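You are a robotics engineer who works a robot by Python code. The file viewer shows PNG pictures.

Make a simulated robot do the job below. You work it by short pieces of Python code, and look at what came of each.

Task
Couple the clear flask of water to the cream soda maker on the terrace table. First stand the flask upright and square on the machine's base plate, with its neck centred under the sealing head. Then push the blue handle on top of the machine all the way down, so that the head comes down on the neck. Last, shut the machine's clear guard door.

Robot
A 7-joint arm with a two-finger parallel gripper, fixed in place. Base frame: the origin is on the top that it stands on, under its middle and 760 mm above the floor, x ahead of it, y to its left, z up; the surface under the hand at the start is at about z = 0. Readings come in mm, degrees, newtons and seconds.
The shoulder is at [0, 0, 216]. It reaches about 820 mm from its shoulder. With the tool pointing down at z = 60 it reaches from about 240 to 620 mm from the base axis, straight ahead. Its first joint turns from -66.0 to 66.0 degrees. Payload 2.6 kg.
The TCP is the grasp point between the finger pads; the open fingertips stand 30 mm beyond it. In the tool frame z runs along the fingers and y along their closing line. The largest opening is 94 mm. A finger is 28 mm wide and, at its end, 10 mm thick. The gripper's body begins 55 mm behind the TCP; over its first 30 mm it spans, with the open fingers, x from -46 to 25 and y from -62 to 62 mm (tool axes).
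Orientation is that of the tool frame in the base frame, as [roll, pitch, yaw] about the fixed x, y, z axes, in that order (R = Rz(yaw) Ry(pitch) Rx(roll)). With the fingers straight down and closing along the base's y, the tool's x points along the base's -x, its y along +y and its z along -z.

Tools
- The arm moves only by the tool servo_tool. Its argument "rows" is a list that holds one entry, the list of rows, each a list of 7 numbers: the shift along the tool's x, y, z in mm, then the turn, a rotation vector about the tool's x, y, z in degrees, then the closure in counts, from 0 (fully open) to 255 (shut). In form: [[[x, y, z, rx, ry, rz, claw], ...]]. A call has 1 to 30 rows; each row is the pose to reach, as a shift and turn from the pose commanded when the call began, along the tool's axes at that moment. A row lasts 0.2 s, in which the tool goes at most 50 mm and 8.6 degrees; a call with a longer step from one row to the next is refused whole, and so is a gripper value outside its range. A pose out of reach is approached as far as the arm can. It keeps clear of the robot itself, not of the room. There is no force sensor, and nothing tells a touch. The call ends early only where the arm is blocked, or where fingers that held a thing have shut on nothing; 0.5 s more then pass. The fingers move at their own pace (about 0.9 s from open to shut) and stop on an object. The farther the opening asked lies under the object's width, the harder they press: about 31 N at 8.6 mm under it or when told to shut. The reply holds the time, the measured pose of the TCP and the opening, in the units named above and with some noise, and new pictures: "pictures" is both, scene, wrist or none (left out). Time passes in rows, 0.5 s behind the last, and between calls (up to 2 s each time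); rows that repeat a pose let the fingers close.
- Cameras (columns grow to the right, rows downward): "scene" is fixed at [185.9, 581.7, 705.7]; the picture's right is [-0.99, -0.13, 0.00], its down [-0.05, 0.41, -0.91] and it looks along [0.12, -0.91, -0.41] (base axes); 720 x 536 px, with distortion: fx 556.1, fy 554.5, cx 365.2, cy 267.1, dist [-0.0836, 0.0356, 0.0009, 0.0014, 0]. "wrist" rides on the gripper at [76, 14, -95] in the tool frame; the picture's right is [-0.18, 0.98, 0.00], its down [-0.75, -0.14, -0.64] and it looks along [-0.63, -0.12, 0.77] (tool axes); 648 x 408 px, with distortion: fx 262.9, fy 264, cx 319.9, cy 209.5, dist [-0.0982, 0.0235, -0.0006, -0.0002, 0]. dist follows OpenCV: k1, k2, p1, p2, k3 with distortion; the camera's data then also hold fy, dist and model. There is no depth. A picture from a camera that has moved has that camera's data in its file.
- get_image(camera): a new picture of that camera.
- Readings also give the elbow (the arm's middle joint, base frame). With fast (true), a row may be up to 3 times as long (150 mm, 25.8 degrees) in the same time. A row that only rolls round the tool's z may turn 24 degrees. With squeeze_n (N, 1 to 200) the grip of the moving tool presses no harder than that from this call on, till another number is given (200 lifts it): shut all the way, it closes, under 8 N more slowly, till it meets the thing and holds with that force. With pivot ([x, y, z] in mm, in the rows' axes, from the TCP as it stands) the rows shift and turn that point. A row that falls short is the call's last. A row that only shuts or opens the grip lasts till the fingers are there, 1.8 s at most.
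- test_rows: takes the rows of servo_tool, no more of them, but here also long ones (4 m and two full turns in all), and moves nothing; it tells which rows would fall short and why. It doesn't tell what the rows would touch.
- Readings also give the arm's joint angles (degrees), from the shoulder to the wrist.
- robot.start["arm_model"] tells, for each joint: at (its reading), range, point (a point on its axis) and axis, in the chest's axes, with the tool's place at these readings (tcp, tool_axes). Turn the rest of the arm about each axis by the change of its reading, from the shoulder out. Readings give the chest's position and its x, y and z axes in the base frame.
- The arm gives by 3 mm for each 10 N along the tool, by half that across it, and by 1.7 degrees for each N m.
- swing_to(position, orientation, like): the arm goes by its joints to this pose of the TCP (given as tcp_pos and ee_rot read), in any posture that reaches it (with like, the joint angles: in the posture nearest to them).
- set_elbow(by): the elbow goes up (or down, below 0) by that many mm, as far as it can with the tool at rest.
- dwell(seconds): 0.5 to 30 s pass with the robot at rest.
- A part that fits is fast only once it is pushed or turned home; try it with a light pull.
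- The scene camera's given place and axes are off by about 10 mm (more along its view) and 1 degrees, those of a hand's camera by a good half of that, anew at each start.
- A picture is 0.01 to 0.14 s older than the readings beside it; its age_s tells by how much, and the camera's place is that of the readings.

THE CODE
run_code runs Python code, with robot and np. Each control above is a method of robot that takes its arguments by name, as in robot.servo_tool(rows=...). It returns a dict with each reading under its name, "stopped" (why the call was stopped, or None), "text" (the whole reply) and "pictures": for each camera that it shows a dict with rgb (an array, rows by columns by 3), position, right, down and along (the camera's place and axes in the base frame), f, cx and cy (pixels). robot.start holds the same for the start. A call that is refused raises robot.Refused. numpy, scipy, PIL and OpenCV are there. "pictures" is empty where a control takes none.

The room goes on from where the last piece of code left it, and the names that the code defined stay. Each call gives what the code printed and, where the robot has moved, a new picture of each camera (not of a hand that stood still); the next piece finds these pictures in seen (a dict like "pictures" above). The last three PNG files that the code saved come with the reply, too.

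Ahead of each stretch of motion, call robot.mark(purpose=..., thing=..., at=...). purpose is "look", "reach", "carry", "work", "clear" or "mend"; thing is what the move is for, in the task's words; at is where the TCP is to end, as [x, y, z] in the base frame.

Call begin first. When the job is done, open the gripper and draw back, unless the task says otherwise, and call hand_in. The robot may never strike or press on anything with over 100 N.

Request:
begin()

```text
The code runs in /workdir/runs/start0.
time: 0.0
tcp_pos: [345.6, 11.4, 421.0]
ee_rot: [179.9, 0.0, -179.9]
finger_gap: 94.1
joint angles: [-0.9, 4.0, 1.1, 72.8, -46.9, 129.7, -44.9]
elbow: [49.7, 1.2, 523.6]
chest position: [0.5, 0.0, 216.3]
chest axes: [[1.0, 0.0, 0.0], [0.0, 1.0, 0.0], [0.0, 0.0, 1.0]]
at 0 s; pictures: scene, wrist
```

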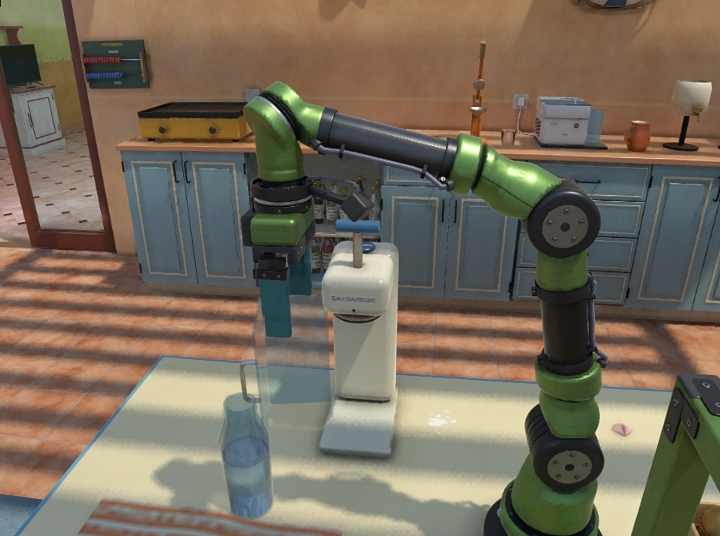

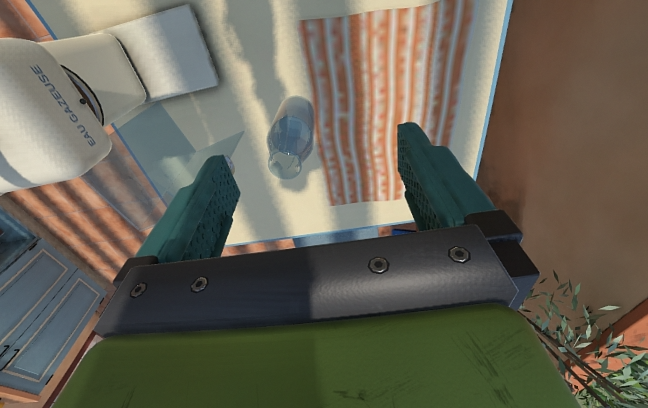

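```python
import numpy as np, cv2
from PIL import Image
s=robot.start
print(s.keys())
for k,v in s.items():
    if k!='pictures': print(k,v)
for c,p in s['pictures'].items():
    print(c,{k:v for k,v in p.items() if k!='rgb'})
def crop(p,box,scale,name):
    im=Image.fromarray(p['rgb']).crop(box); im=im.resize((im.width*scale,im.height*scale),Image.BICUBIC); im.save(name)
crop(s['pictures']['scene'],(190,200,450,536),4,'a.png')
crop(s['pictures']['wrist'],(0,0,360,260),4,'b.png')
```

```text
dict_keys(['stopped', 'text', 'time', 'tcp_pos', 'ee_rot', 'finger_gap', 'joint angles', 'elbow', 'chest position', 'chest axes', 'pictures', 'arm_model'])
stopped None
text time: 0.0
tcp_pos: [345.6, 11.4, 421.0]
ee_rot: [179.9, 0.0, -179.9]
finger_gap: 94.1
joint angles: [-0.9, 4.0, 1.1, 72.8, -46.9, 129.7, -44.9]
elbow: [49.7, 1.2, 523.6]
chest position: [0.5, 0.0, 216.3]
chest axes: [[1.0, 0.0, 0.0], [0.0, 1.0, 0.0], [0.0, 0.0, 1.0]]
time 0.0
tcp_pos [345.6, 11.4, 421.0]
ee_rot [179.9, 0.0, -179.9]
finger_gap 94.1
joint angles [-0.9, 4.0, 1.1, 72.8, -46.9, 129.7, -44.9]
elbow [49.7, 1.2, 523.6]
chest position [0.5, 0.0, 216.3]
chest axes [[1.0, 0.0, 0.0], [0.0, 1.0, 0.0], [0.0, 0.0, 1.0]]
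arm_model {'at': [-0.87, 4.01, 1.09, 72.77, -46.89, 129.69, -44.86], 'range': [[-64.0, 64.0], [-84.0, 118.0], [-147.0, 147.0], [2.0, 147.0], [-164.0, 164.0], [-164.0, 164.0], [-172.0, 172.0]], 'point': [[0.0, 0.0, -116.0], [0.0, 0.0, 0.0], [6.5, 0.1, 92.8], [49.4, 1.3, 307.3], [139.5, 4.3, 357.0], [344.6, 11.2, 405.3], [344.6, 11.2, 340.3]], 'axis': [[0.0, 0.0, -1.0], [-0.0152, 0.9999, 0.0], [0.0699, 0.0011, 0.9976], [-0.0342, 0.9994, 0.0013], [0.9729, 0.033, 0.2287], [0.6108, 0.6137, -0.5002], [0.0, -0.0001, -1.0]], 'slides': [False, False, False, False, False, False, False], 'tcp': [344.6, 11.2, 205.3], 'tool_axes': [[-1.0, 0.0, 0.0], [0.0, 1.0, -0.0001], [0.0, -0.0001, -1.0]]}
scene {'position': array([185.9, 581.7, 705.7]), 'right': array([-0.992 , -0.1264,  0.    ]), 'down': array([-0.0517,  0.406 , -0.9124]), 'along': array([ 0.1153, -0.9051, -0.4093]), 'f': 556.1, 'cx': 365.2, 'cy': 267.1, 'fy': 554.5, 'dist': array([-0.0836,  0.0356,  0.0009,  0.0014,  0.    ]), 'model': 'radial', 'age_s': 0.092}
wrist {'position': array([268.8,  26.4, 514.7]), 'right': array([0.1843, 0.9829, 0.0017]), 'down': array([ 0.7536, -0.1425,  0.6416]), 'along': array([ 0.6309, -0.117 , -0.767 ]), 'f': 262.9, 'cx': 319.9, 'cy': 209.5, 'fy': 264.0, 'dist': array([-0.0982,  0.0235, -0.0006, -0.0002,  0.    ]), 'model': 'radial', 'age_s': 0.082}
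at 0 s; pictures: a.png, b.png
```

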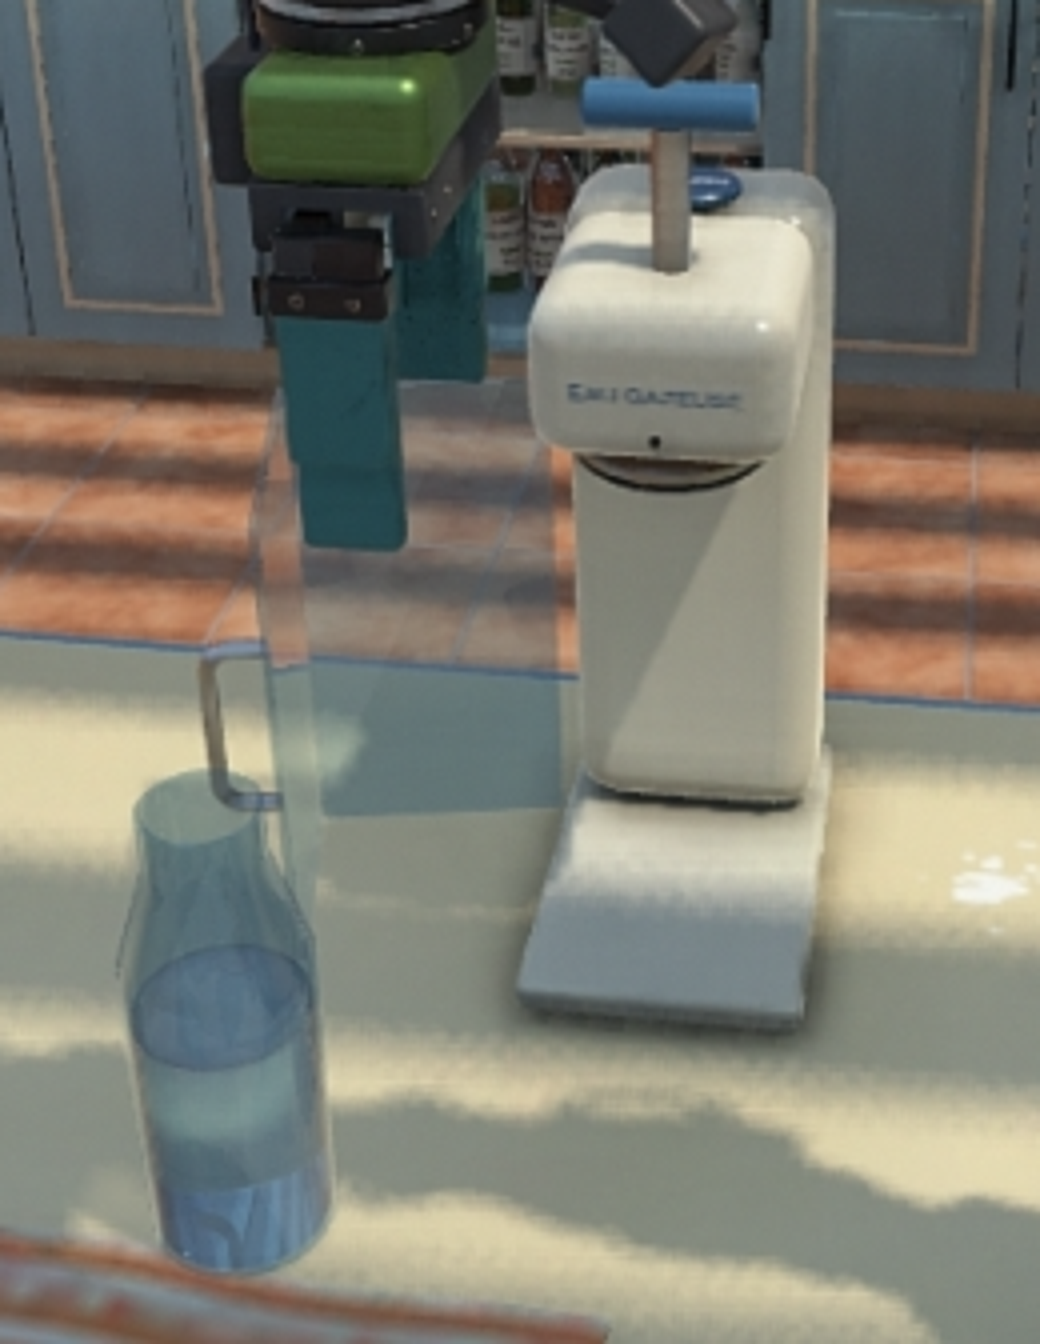

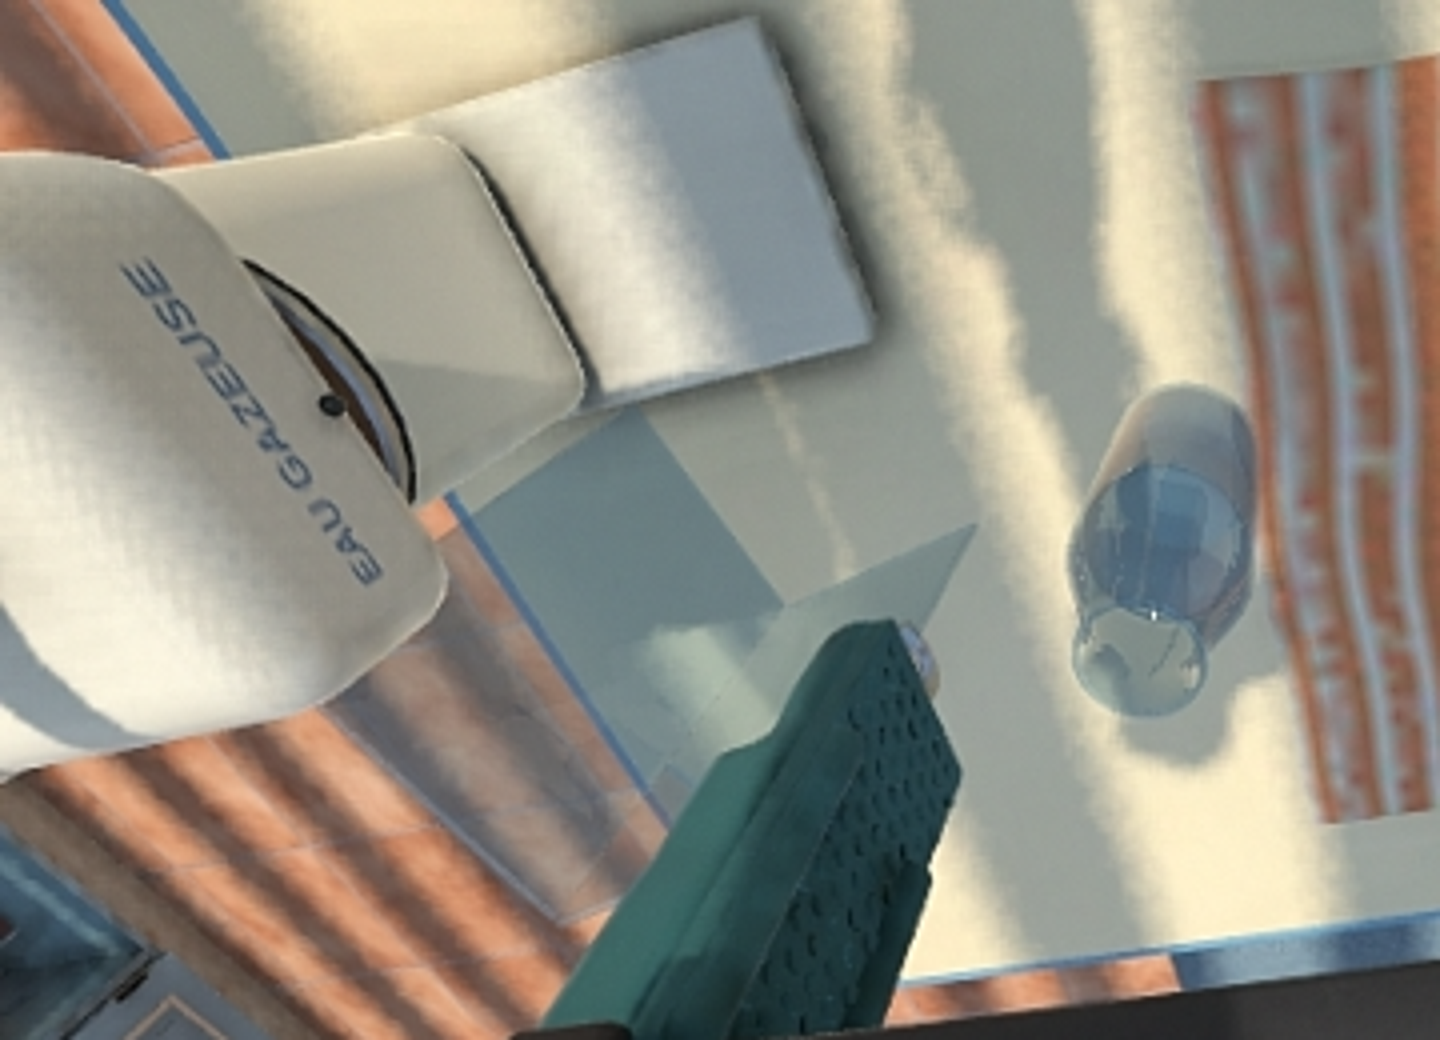

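```python
from scipy.spatial.transform import Rotation as Rot
np.set_printoptions(precision=1,suppress=True)
def K(p): return np.array([[p['f'],0,p['cx']],[0,p['fy'],p['cy']],[0,0,1]])
def Rc(p): return np.array([p['right'],p['down'],p['along']],float)
def ray(p,uv):
    n=cv2.undistortPointsIter(np.array([[uv]],float),K(p),np.array(p['dist'],float),None,None,(3,100,1e-9))[0,0]
    d=Rc(p).T@np.array([n[0],n[1],1]); return np.array(p['position'],float),d/np.linalg.norm(d)
def proj(p,X):
    X=np.atleast_2d(np.array(X,float)); c=(X-p['position'])@Rc(p).T
    return cv2.projectPoints(c,np.zeros(3),np.zeros(3),K(p),np.array(p['dist'],float))[0][:,0]
def onz(p,uv,z):
    o,d=ray(p,uv); return o+d*(z-o[2])/d[2]
def tri(*obs):
    A=np.zeros((3,3));b=np.zeros(3);rs=[ray(p,uv) for p,uv in obs]
    for o,d in rs:
        M=np.eye(3)-np.outer(d,d);A+=M;b+=M@o
    X=np.linalg.solve(A,b)
    return X,[round(float(np.linalg.norm(np.cross(X-o,d))),1) for o,d in rs]
S0=s['pictures']['scene'];W0=s['pictures']['wrist']
a=lambda x,y:(190+(x+.5)/4-.5,200+(y+.5)/4-.5)
b=lambda x,y:((x+.5)/4-.5,(y+.5)/4-.5)
pts={'plate front +x':((520,990),(870,340)),'plate front -x':((802,1012),(752,18)),'dot':((655,442),(332,405)),
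'mouth':((197,808),(1140,662)),'door corner bottom':((322,817),(785,605)),'door hinge bottom':((565,806),(640,410)),
'E':((568,392),(372,580)),'Eend':((745,403),(140,265)), 'door corner top':((280,380),(560,922))}
for k,(u,v) in pts.items():
    print(k,*tri((S0,a(*u)),(W0,b(*v))))
print('flask base',onz(S0,a(245,1225),0),onz(W0,b(1190,445),0))
print('door tip',onz(W0,b(977,522),20))
for u in [(160,357),(450,375),(670,391),(40,505)]: print(onz(S0,u,0))
for u in [(28,0),(113,123),(226,246),(470,215),(513,0)]: print(onz(W0,u,0))
```

```text
plate front +x [ 364.2 -189.8  -11.5] [4.5, 4.5]
plate front -x [ 233.6 -181.3    0.4] [4.8, 4.8]
dot [ 300.  -205.7  272.7] [5.5, 5.5]
mouth [455.5 -60.  181.2] [3.7, 3.7]
door corner bottom [ 487.3 -296.1   -9.6] [5.7, 5.7]
door hinge bottom [ 366.5 -312.8   -0.9] [3.4, 3.4]
E [ 337.7 -215.6  286.5] [5.3, 5.3]
Eend [ 264.3 -200.1  296.8] [4.4, 4.4]
door corner top [ 493.6 -304.1  234.5] [4.3, 4.3]
flask base [448.1 -29.6   0. ] [436.6 -49.7   0. ]
door tip [ 446.7 -159.7   20. ]
[ 789.4 -416.8    0. ]
[ 129.9 -433.4    0. ]
[-331.5 -427.1    0. ]
[787.9  21.1   0. ]
[ 168.6 -438.1    0. ]
[ 378.9 -437.     0. ]
[ 777.7 -348.2    0. ]
[786.2 340.9   0. ]
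[316.4 337.9   0. ]
at 0 s; pictures: none, as the robot has not moved
```

```python
def avg(cam,n=6):
    ps=[]
    for i in range(n):
        r=robot.get_image(camera=cam); ps.append(r['pictures'][cam])
    p=dict(ps[-1]); p['rgb']=np.clip(np.mean([q['rgb'].astype(float) for q in ps],0)+.5,0,255).astype(np.uint8)
    for k in ['position','right','down','along']: p[k]=np.mean([q[k] for q in ps],0)
    p['sd']=np.std([q['position'] for q in ps],0)
    return p,r
S0,r=avg('scene');W0,r=avg('wrist',8)
print({k:v for k,v in r.items() if k!='pictures'}); print(W0['position'],W0['sd'])
am=s['arm_model']
def fk(q,allp=False):
    T=np.eye(4);P=[]
    for i in range(7):
        ax=np.array(am['axis'][i]);ax/=np.linalg.norm(ax);pt=np.array(am['point'][i])
        P.append((T@np.r_[pt,1])[:3]+[0,0,216])
        R=Rot.from_rotvec(ax*np.radians(q[i]-am['at'][i])).as_matrix()
        M=np.eye(4);M[:3,:3]=R;M[:3,3]=pt-R@pt;T=T@M
    p=(T@np.r_[am['tcp'],1])[:3]+[0,0,216];R=T[:3,:3]@np.array(am['tool_axes']).T
    return (p,R,P) if allp else (p,R)
def side(head,tilt,up=True):
    h,t=np.radians([head,tilt]);z=np.array([np.cos(h)*np.cos(t),np.sin(h)*np.cos(t),-np.sin(t)])
    x=np.array([np.cos(h)*np.sin(t),np.sin(h)*np.sin(t),np.cos(t)])*(1 if up else -1)
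    return np.array([x,np.cross(z,x),z]).T
cur_p=np.array([345.,11.2,421.2]);cur_R=np.diag([-1.,1,-1])
def mkrow(p,R,c,p0=None,R0=None):
    p0=cur_p if p0 is None else p0;R0=cur_R if R0 is None else R0
    return [float(v) for v in np.r_[R0.T@(np.array(p)-p0),np.degrees(Rot.from_matrix(R0.T@R).as_rotvec()),c]]
for up in (True,False):
    rows=[mkrow([430,60,110],side(-80,5,up),0),mkrow([450,-55,95],side(-80,5,up),0),mkrow([305,-130,125],side(-96,5,up),0),mkrow([295,-250,110],side(-96,5,up),0)]
    print(robot.test_rows(rows=[rows])['text'])
crop(S0,(300,205,420,345),9,'a.png');crop(S0,(205,280,345,525),6,'b.png');crop(W0,(100,100,560,340),3,'c.png')
```

```text
{'stopped': None, 'text': 'taken', 'taken': ''}
[268.8  26.4 514.7] [0. 0. 0.]
every row is in reach
every row is in reach
at 0 s; pictures: scene, wrist, a.png, b.png, c.png
```

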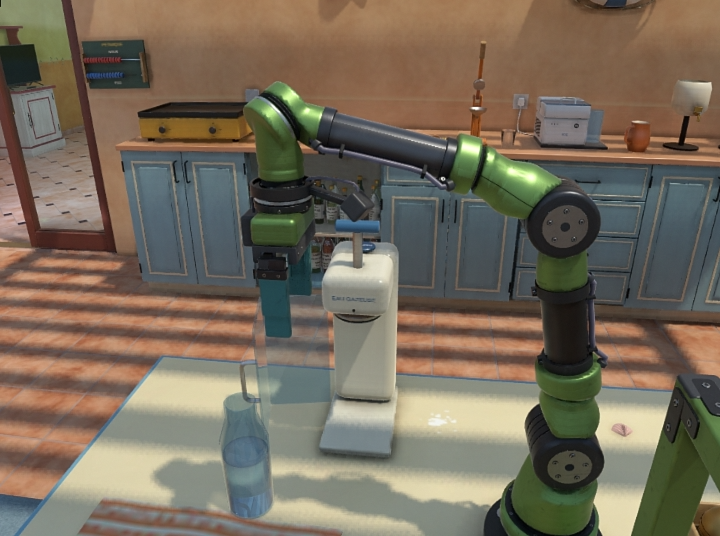

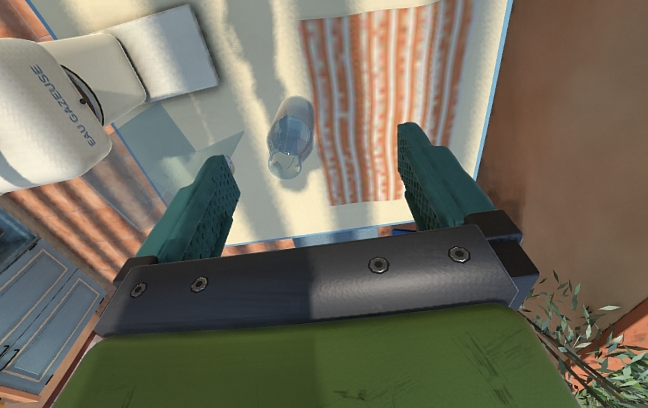

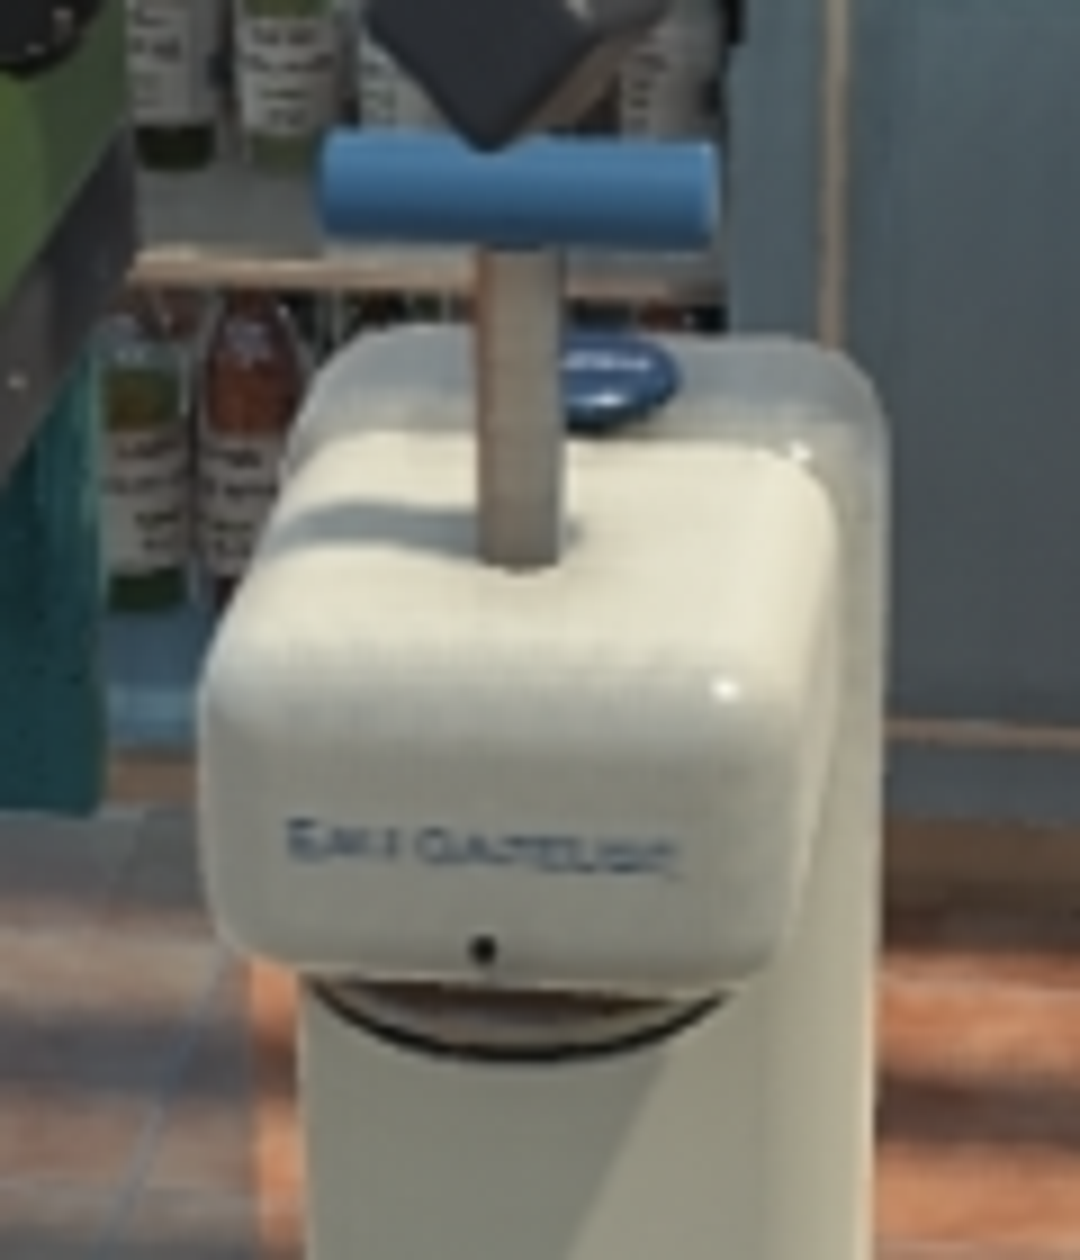

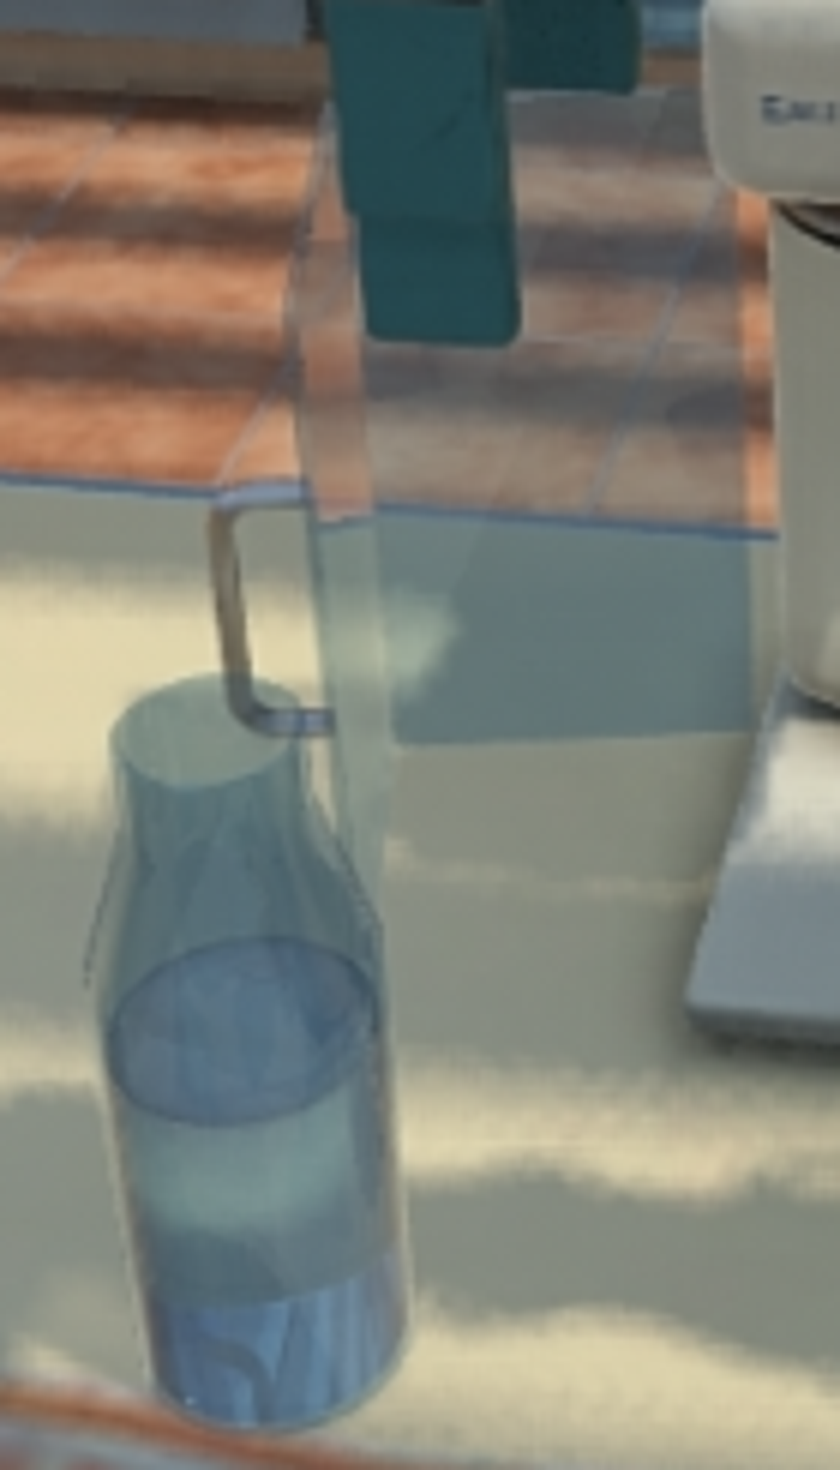

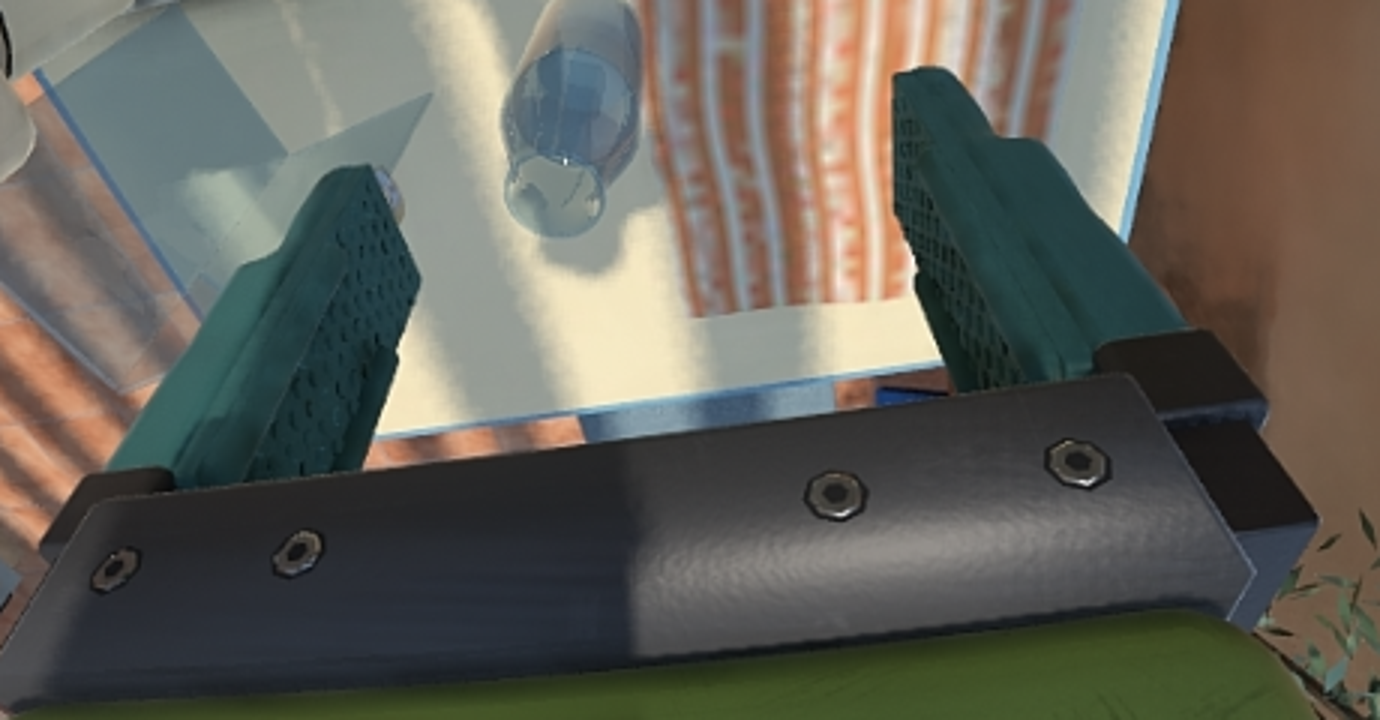

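```python
from scipy.interpolate import CubicSpline, PchipInterpolator
from scipy.spatial.transform import Slerp, RotationSpline
from scipy.optimize import least_squares
cur_p=np.array([344.6,11.2,421.3]);cur_R=np.diag([-1.,1,-1]);cur_c=0
cur_q=np.array(am['at'])
def ik(p,R,q0):
    lo,hi=np.array(am['range']).T
    def f(q):
        pp,RR=fk(q); return np.r_[pp-p,200*Rot.from_matrix(R.T@RR).as_rotvec(),0.02*(q-q0)]
    return least_squares(f,np.clip(q0,lo+.01,hi-.01),bounds=(lo,hi)).x
def show(path,step=2):
    q=cur_q.copy()
    for i,(p,R,c) in enumerate(path):
        q=ik(p,R,q);pp,RR,P=fk(q,True)
        if i%step==0 or i==len(path)-1: print(i,np.array(p),'q',q,'err %.1f'%np.linalg.norm(pp-p),'elb',P[3],'wr',P[5])
def slerp(R0,R1,u): return R0@Rot.from_rotvec(Rot.from_matrix(R0.T@R1).as_rotvec()*u).as_matrix()
def bez(P,u):
    P=[np.array(p,float) for p in P]
    while len(P)>1: P=[P[i]*(1-u)+P[i+1]*u for i in range(len(P)-1)]
    return P[0]
def ease(n,r=0.25):
    t=(np.arange(n)+.5)/n; v=np.minimum(1,np.minimum(t,1-t)/r); v=np.sin(v*np.pi/2); return np.cumsum(v)/v.sum()
def curve(P,R1,n,c=None,r=0.25,p0=None,R0=None):
    p0=cur_p if p0 is None else p0;R0=cur_R if R0 is None else R0
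    return [(bez([p0]+P,u),slerp(R0,R1,u),cur_c if c is None else c) for u in ease(n,r)]
def steps(path):
    pp,RR=cur_p,cur_R;m=[]
    for p,R,c in path:
        m.append((np.linalg.norm(p-pp),np.degrees(Rot.from_matrix(RR.T@R).magnitude())));pp,RR=p,R
    return np.max(m,0)
def test(path): print(len(path),steps(path),robot.test_rows(rows=[[mkrow(*x) for x in path]])['text'])
LOG=[]
def go(path,pictures='both',**kw):
    global cur_p,cur_R,cur_c,cur_q
    if pictures: kw['pictures']=pictures
    r=robot.servo_tool(rows=[[mkrow(*x) for x in path]],**kw)
    cur_p,cur_R,cur_c=np.array(path[-1][0],float),path[-1][1],path[-1][2];cur_q=np.array(r['joint angles'])
    Rm=Rot.from_euler('xyz',r['ee_rot'],degrees=True).as_matrix()
    r['cmd']=(cur_p.copy(),cur_R.copy());r['Rm']=Rm;LOG.append(r)
    print(r['text']);print('stopped',r['stopped'],'cmd',cur_p,'d',np.array(r['tcp_pos'])-cur_p,'drot',np.round(np.degrees(Rot.from_matrix(Rm@cur_R.T).as_rotvec()),2).tolist(),'fk',fk(cur_q)[0])
    return r
Rg=side(-85,6)
p1=curve([[370,60,400],[405,75,300]],Rg,18,r=0.2)
p2=curve([[430,85,130],[440,60,95],[450,-55,90]],Rg,10,p0=p1[-1][0],R0=Rg)
p3=curve([[450,-55,130],[310,-30,120],[305,-130,120],[295,-250,105]],side(-96,6),16,p0=p2[-1][0],R0=Rg)
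show(p1+p2+p3); test(p1+p2)
```

```text
0 [345.3  12.6 420.7] q [ -1.3   4.7   1.4  72.  -48.9 131.2 -46.4] err 0.0 elb [ 53.3   2.  522.6] wr [348.3  15.9 620.6]
2 [350.4  21.6 415.6] q [ -5.1   9.7   3.1  67.6 -63.7 142.2 -58.2] err 0.0 elb [ 79.1   8.6 516.9] wr [372.5  49.6 612.4]
4 [357.4  32.7 406.5] q [-12.7  15.7   1.1  63.6 -85.4 157.6 -78.5] err 0.0 elb [107.9  24.9 506.9] wr [398.8  95.9 591.7]
6 [364.7  42.7 394.7] q [-33.1  21.8 -22.2  62.3 -94.5 164.  -98.8] err 0.0 elb [122.3  67.2 494.2] wr [417.2 141.3 560.6]
8 [372.4  51.5 380.3] q [ -40.2   26.6  -27.5   63.9 -100.3  162.6 -108.2] err 0.0 elb [131.2  94.1 482.1] wr [426.8 183.2 520.7]
10 [380.4  59.3 363.3] q [ -43.    29.6  -25.5   68.  -104.   156.6 -110.1] err 0.0 elb [135.9 110.4 473.3] wr [427.5 219.2 473.8]
12 [388.7  65.8 343.6] q [ -44.6   31.6  -22.    73.9 -106.8  149.1 -109.3] err 0.0 elb [138.4 122.1 466.6] wr [419.8 247.2 421.9]
14 [397.3  71.3 321.2] q [ -45.7   33.2  -18.4   81.  -109.7  141.3 -107.6] err 0.0 elb [140.3 131.1 461. ] wr [404.9 265.6 367.6]
16 [404.   74.6 302.8] q [ -46.1   34.4  -16.    86.8 -112.2  135.7 -106. ] err 0.0 elb [142.1 136.8 456.8] wr [390.  272.6 326.8]
18 [407.8  76.  281.4] q [ -44.9   36.5  -14.    87.9 -111.5  133.9 -102.6] err 0.0 elb [150.8 140.6 449.2] wr [390.4 274.1 302.3]
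20 [421.6  74.8 193.8] q [ -39.    46.9   -7.2   87.1 -107.8  129.   -89.2] err 0.0 elb [192.6 151.5 407.9] wr [404.2 273.  214.8]
22 [433.1  56.9 133.1] q [ -34.    54.4   -3.6   85.9 -106.8  124.3  -80.1] err 0.0 elb [223.2 148.5 374.1] wr [415.8 255.  154. ]
24 [442.   16.8 101.6] q [ -28.2   57.2   -1.9   87.9 -107.5  118.5  -72.9] err 0.0 elb [243.4 129.4 360.5] wr [424.7 215.  122.5]
26 [448.9 -42.4  90.7] q [ -21.1   56.8   -1.7   92.  -109.5  111.5  -66.6] err 0.0 elb [256.6  98.1 362.4] wr [431.6 155.7 111.6]
28 [449.8 -55.   92.3] q [ -19.7   56.3   -1.9   92.9 -109.9  110.2  -65.9] err 0.0 elb [257.6  91.3 364.9] wr [433.1 143.2 113.2]
30 [439.6 -53.8 105.3] q [ -20.2   53.8   -2.    95.1 -109.2  111.4  -66.7] err 0.0 elb [250.3  91.2 376.9] wr [426.9 144.7 126.2]
32 [407.9 -54.6 115.7] q [ -20.7   49.6   -1.2  102.  -108.   112.8  -64.2] err 0.0 elb [237.8  89.3 395.9] wr [400.9 144.2 136.6]
34 [369.5 -65.5 119.5] q [ -19.7   45.7    0.2  110.5 -106.7  112.8  -59.3] err 0.0 elb [227.   81.6 412.7] wr [368.3 133.4 140.4]
36 [335.8 -91.9 119.1] q [ -16.7   42.8    0.9  118.5 -106.4  110.5  -53.3] err 0.0 elb [221.2  66.7 424.6] wr [340.5 107.  140. ]
38 [ 312.6 -135.6  116.2] q [ -11.3   41.3   -0.3  124.4 -108.3  105.9  -47.5] err 0.0 elb [221.1  44.2 430.5] wr [323.1  63.1 137.1]
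40 [ 300.3 -194.6  111.1] q [  -4.2   41.6   -3.8  126.8 -113.    99.7  -42.7] err 0.0 elb [226.   14.7 429.5] wr [316.5   3.7 132. ]
42 [ 295.6 -242.9  105.9] q [   1.6   42.9   -7.1  126.  -117.3   94.8  -40. ] err 0.0 elb [231.2  -9.8 424.2] wr [315.8 -45.  126.8]
43 [ 295. -250.  105.] q [   2.4   43.2   -7.5  125.7 -118.    94.1  -39.7] err 0.0 elb [232.  -13.5 423.1] wr [315.8 -52.2 125.9]
28 [44.8  7.8] every row is in reach
at 0 s; pictures: scene, wrist
```

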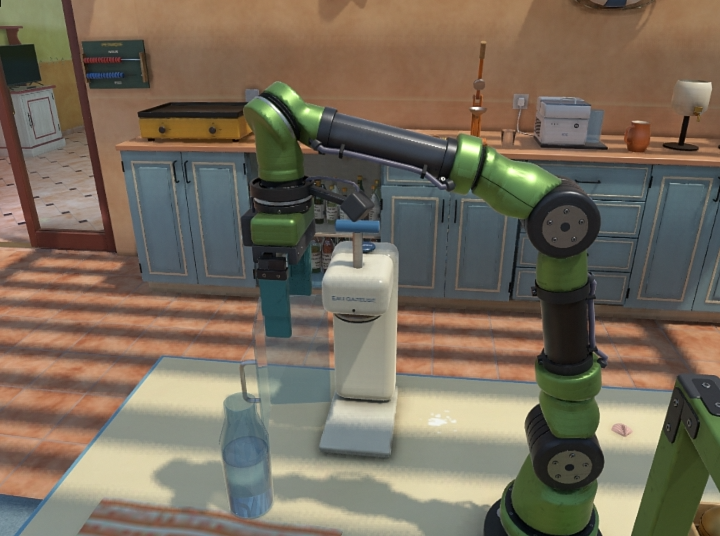

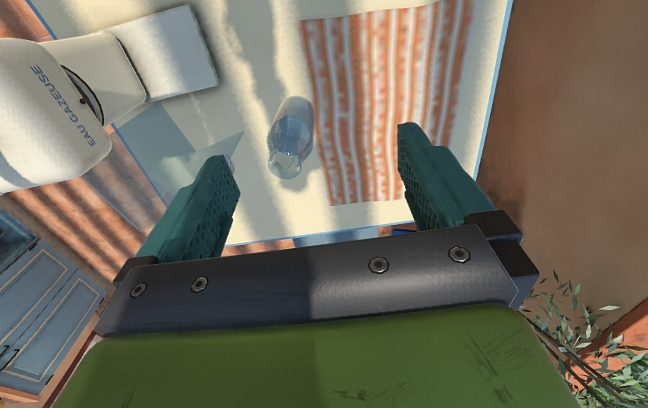

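```python
def swtw(R0,R1,u):
    z0,z1=R0[:,2],R1[:,2];ax=np.cross(z0,z1);n=np.linalg.norm(ax)
    rv=ax/n*np.arctan2(n,z0@z1) if n>1e-9 else np.zeros(3)
    tw=Rot.from_matrix((Rot.from_rotvec(rv).as_matrix()@R0).T@R1).as_rotvec()
    return Rot.from_rotvec(rv*u).as_matrix()@R0@Rot.from_rotvec(tw*u).as_matrix()
def curve(P,R1,n,c=None,r=0.25,p0=None,R0=None):
    p0=cur_p if p0 is None else p0;R0=cur_R if R0 is None else R0
    return [(bez([p0]+P,u),swtw(R0,R1,u),cur_c if c is None else c) for u in ease(n,r)]
Rg=side(-75,6)
p1=curve([[365,35,340],[395,50,265]],side(-75,10),18,r=0.2)
p2=curve([[415,60,170],[422,50,110]],Rg,7,p0=p1[-1][0],R0=p1[-1][1])
show(p1+p2); test(p1+p2)
```

```text
0 [345.2  11.9 419. ] q [ -1.3   3.8   1.4  73.5 -47.2 128.5 -45. ] err 0.0 elb [ 48.3   1.8 523.5] wr [344.2  15.6 619. ]
2 [349.2  16.4 403.3] q [ -4.    2.8   3.9  78.1 -50.7 121.2 -46.6] err 0.0 elb [ 42.5   4.9 524.3] wr [341.3  46.2 600.9]
4 [355.   22.1 382.5] q [ -7.5   2.5   7.1  84.  -57.2 114.  -49.5] err 0.0 elb [ 40.1   8.7 524.5] wr [337.9  85.8 571.4]
6 [361.   27.6 362. ] q [-10.8   3.5   9.9  89.5 -65.6 109.9 -52.9] err 0.0 elb [ 44.5  13.4 523.8] wr [335.4 123.1 535.8]
8 [367.4  32.8 341.6] q [-14.1   5.9  12.   94.3 -75.2 108.7 -57.3] err 0.0 elb [ 55.9  20.1 521.5] wr [334.1 157.  494.8]
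10 [374.1  37.7 321.4] q [-17.8   9.8  12.9  98.2 -85.7 110.3 -63. ] err 0.0 elb [ 73.8  30.2 516.9] wr [334.2 186.5 449. ]
12 [381.1  42.3 301.5] q [-21.9  14.9  12.  101.1 -96.3 114.2 -70.4] err 0.0 elb [ 96.4  45.  508.5] wr [336.  210.8 399.2]
14 [388.5  46.6 281.7] q [ -26.8   21.1    8.8  102.9 -106.3  119.3  -79.8] err 0.0 elb [120.6  65.8 495.3] wr [339.5 229.4 346.5]
16 [394.2  49.6 267.1] q [ -30.9   26.3    4.9  103.4 -112.8  123.3  -87.7] err 0.0 elb [137.9  85.3 481.7] wr [343.4 239.1 305.7]
18 [397.9  51.4 251. ] q [ -31.1   29.2    4.7  103.3 -113.6  123.5  -86.8] err 0.0 elb [149.1  92.7 473. ] wr [346.9 241.8 284.7]
20 [409.3  54.9 192.3] q [ -29.8   38.6    6.   101.7 -114.   122.   -78.5] err 0.0 elb [185.1 109.4 441. ] wr [358.1 246.  221.4]
22 [417.8  53.7 141.1] q [ -28.8   47.1    6.5   99.3 -115.   121.1  -72.3] err 0.0 elb [214.  121.4 406.6] wr [366.5 245.4 165.4]
24 [422.  50. 110.] q [ -28.2   52.4    6.5   97.5 -115.9  120.6  -68.9] err 0.0 elb [229.7 126.8 383.4] wr [370.5 242.1 130.9]
25 [30.7  8.6] every row is in reach
at 0 s; pictures: scene, wrist
```

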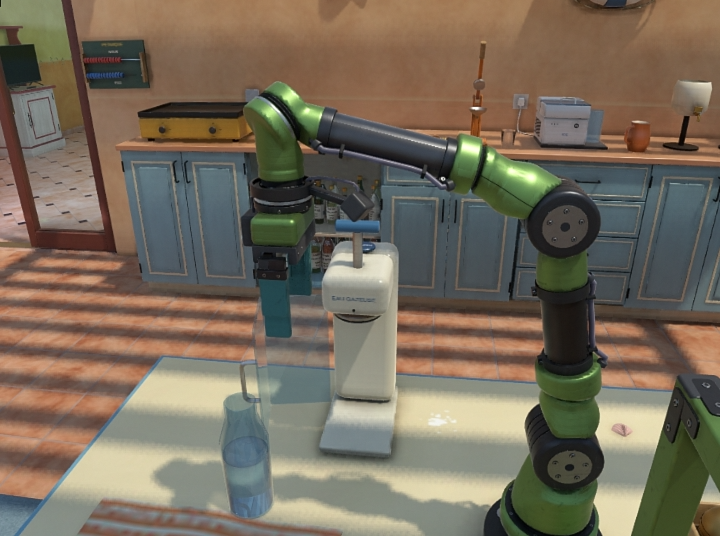

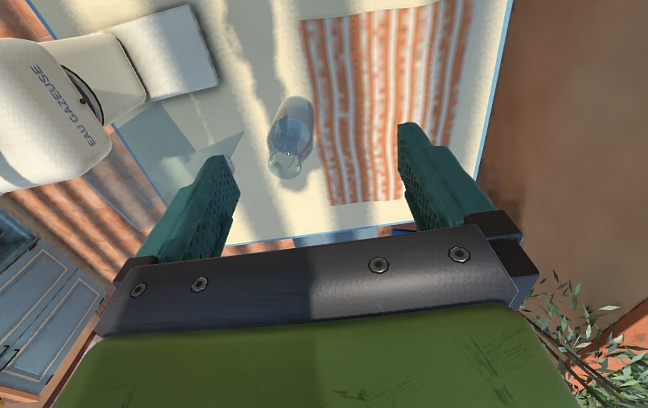

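```python
robot.mark(purpose="reach",thing="clear flask of water",at=[450,-55,90])
p1=curve([[365,35,340],[395,50,265]],Rg,20,r=0.2)
print(steps(p1))
r=go(p1)
S1,_=avg('scene',4);W1,_=avg('wrist',4)
crop(W1,(200,0,560,260),4,'a.png');crop(S1,(100,250,420,536),4,'b.png')
```

```text
[10.1  7.9]
time: 4.3
tcp_pos: [395.2, 49.5, 265.1]
ee_rot: [-179.3, -83.8, -75.7]
finger_gap: 94.1
joint angles: [-32.8, 28.5, 2.9, 104.0, -117.5, 126.8, -89.4]
elbow: [142.0, 90.3, 478.3]
joints allow a turn about the tool's z of: [280.0, -80.0]
chest position: [0.5, 0.0, 216.3]
chest axes: [[1.0, 0.0, 0.0], [0.0, 1.0, 0.0], [0.0, 0.0, 1.0]]
stopped None cmd [395.  50. 265.] d [ 0.2 -0.5  0.1] drot [0.21, -0.02, -0.0] fk [394.8  49.4 265.5]
at 4 s; pictures: scene, wrist, a.png, b.png
```

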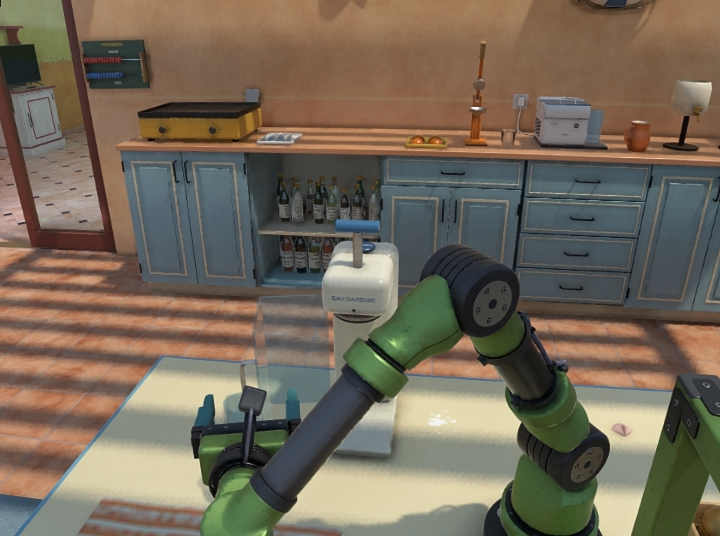

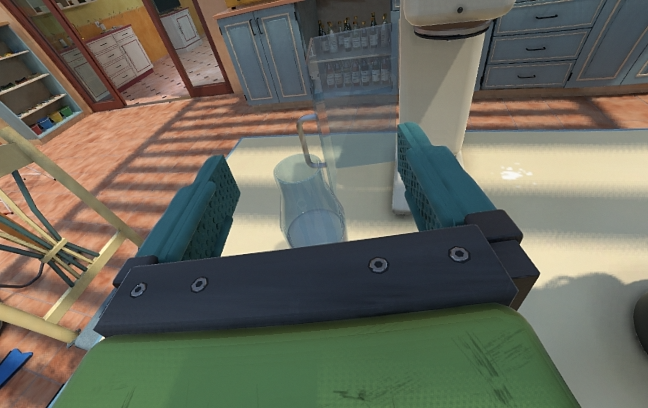

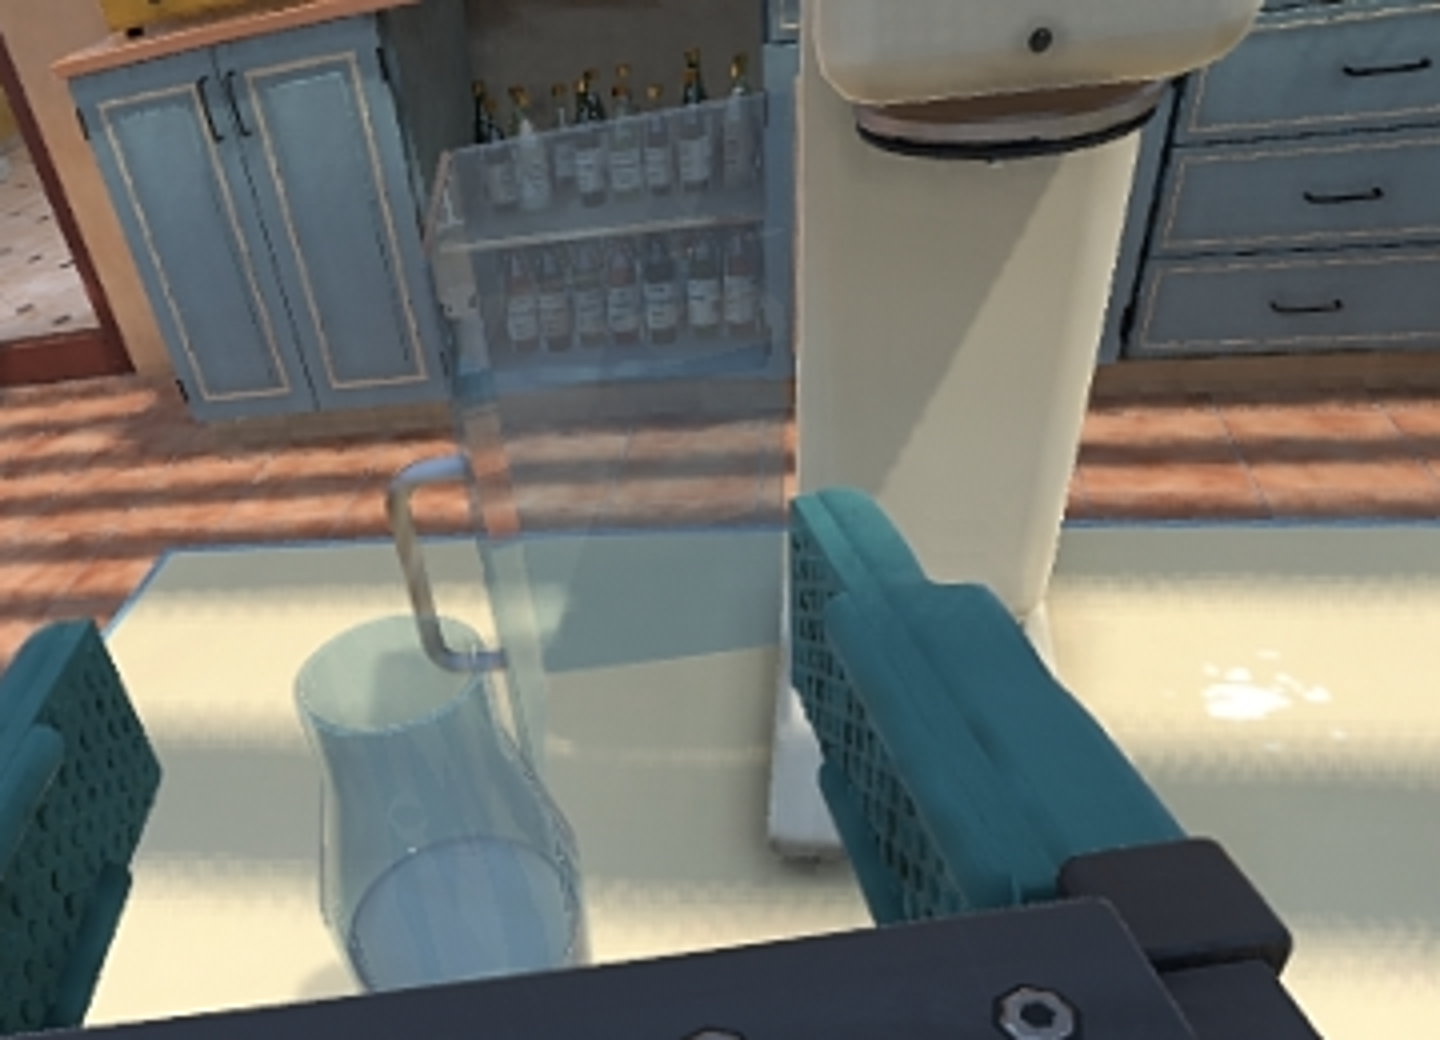

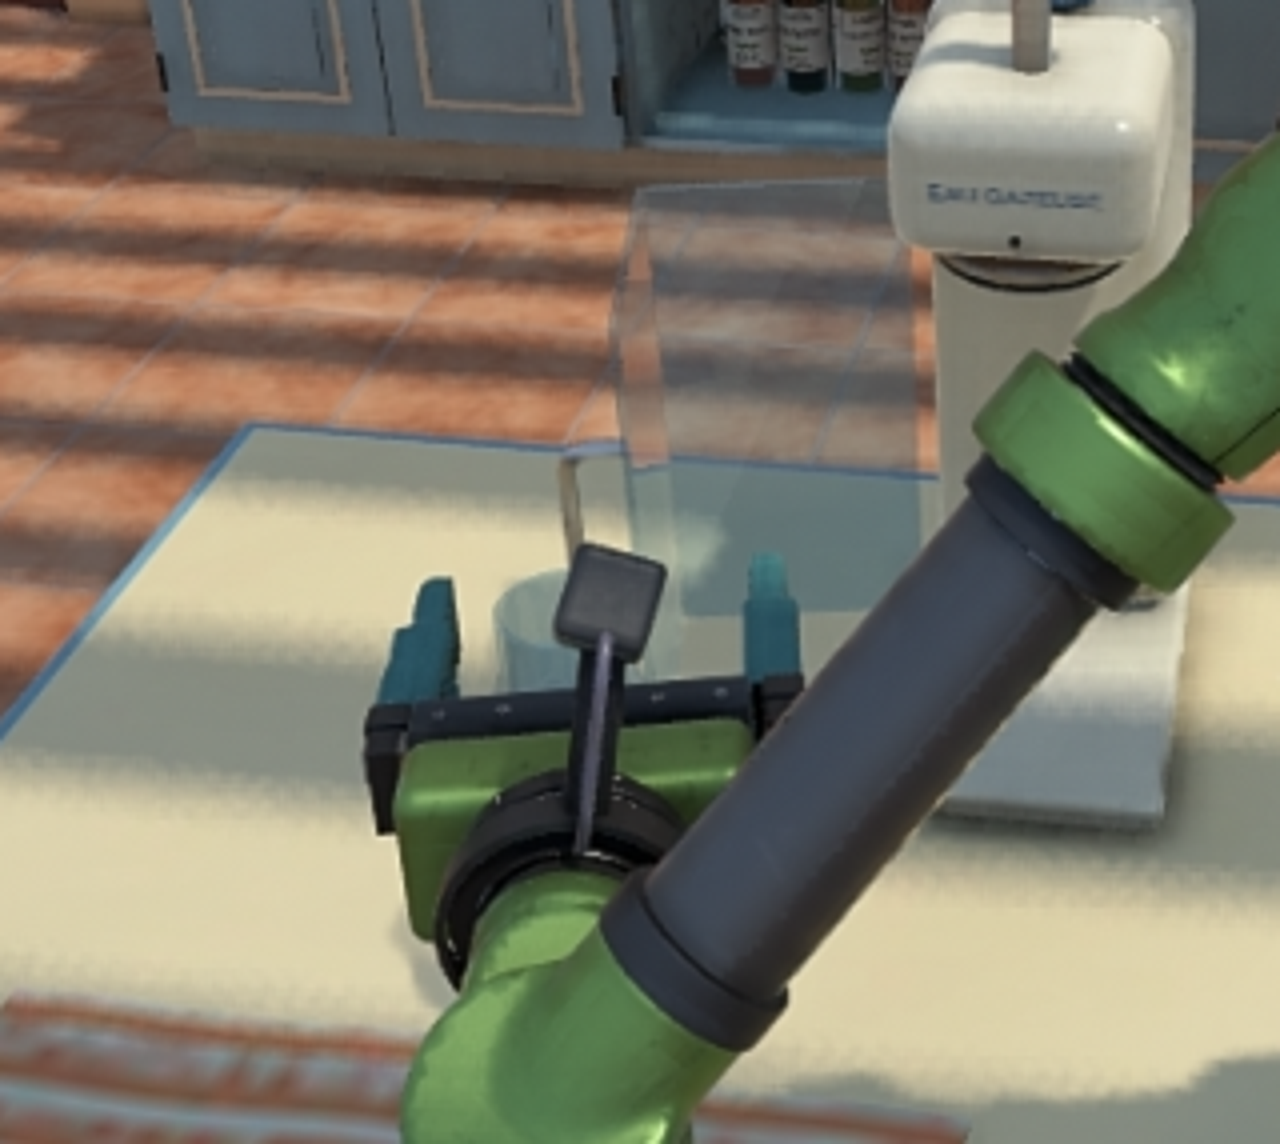

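```python
def Z(x0,y0,sc): return lambda x,y:(x0+(x+.5)/sc-.5,y0+(y+.5)/sc-.5)
def crop(p,box,scale,name,pts=None,gam=None):
    im=Image.fromarray(p['rgb']).crop(box); im=np.array(im.resize((im.width*scale,im.height*scale),Image.BICUBIC))
    if gam: im=(255*(im/255.)**gam).astype(np.uint8)
    if pts is not None:
        for u,v in pts: cv2.circle(im,(int(round((u-box[0]+.5)*scale-.5)),int(round((v-box[1]+.5)*scale-.5))),2,(255,0,0),-1)
    Image.fromarray(im).save(name)
tips=np.array([[x,y,30] for x in(-14,14) for y in(-57,-47,47,57)],float)
T0=(np.array([344.9,11.3,421.2]),np.diag([-1.,1,-1]));T1=(np.array([395.0,49.5,265.2]),LOG[0]['Rm'])
R0m=Rot.from_euler('xyz',s['ee_rot'],degrees=True).as_matrix()
for W,p,R in((W0,s['tcp_pos'],R0m),(W1,LOG[0]['tcp_pos'],LOG[0]['Rm']),(LOG[0]['pictures']['wrist'],LOG[0]['tcp_pos'],LOG[0]['Rm'])):
    print(np.round(R.T@(W['position']-p),2).tolist(),np.round(Rc(W)@R,4).tolist())
crop(S0,(230,190,350,345),8,'a.png',proj(S0,tips@T0[1].T+T0[0]),0.7)
crop(S1,(100,90,720,330),2,'b.png')
crop(W1,(190,0,648,220),3,'c.png',proj(W1,tips@T1[1].T+T1[0]),0.8)
```

```text
[76.77, 15.3, -93.67] [[-0.186, 0.9826, 0.0], [-0.7534, -0.1427, -0.6419], [-0.6307, -0.1194, 0.7668]]
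[75.15, 13.34, -94.47] [[-0.1838, 0.9829, -0.0003], [-0.7542, -0.1413, -0.6412], [-0.6305, -0.1178, 0.7672]]
[75.15, 13.34, -94.47] [[-0.1838, 0.9829, -0.0003], [-0.7542, -0.1413, -0.6412], [-0.6305, -0.1178, 0.7672]]
at 4 s; pictures: a.png, b.png, c.png
```

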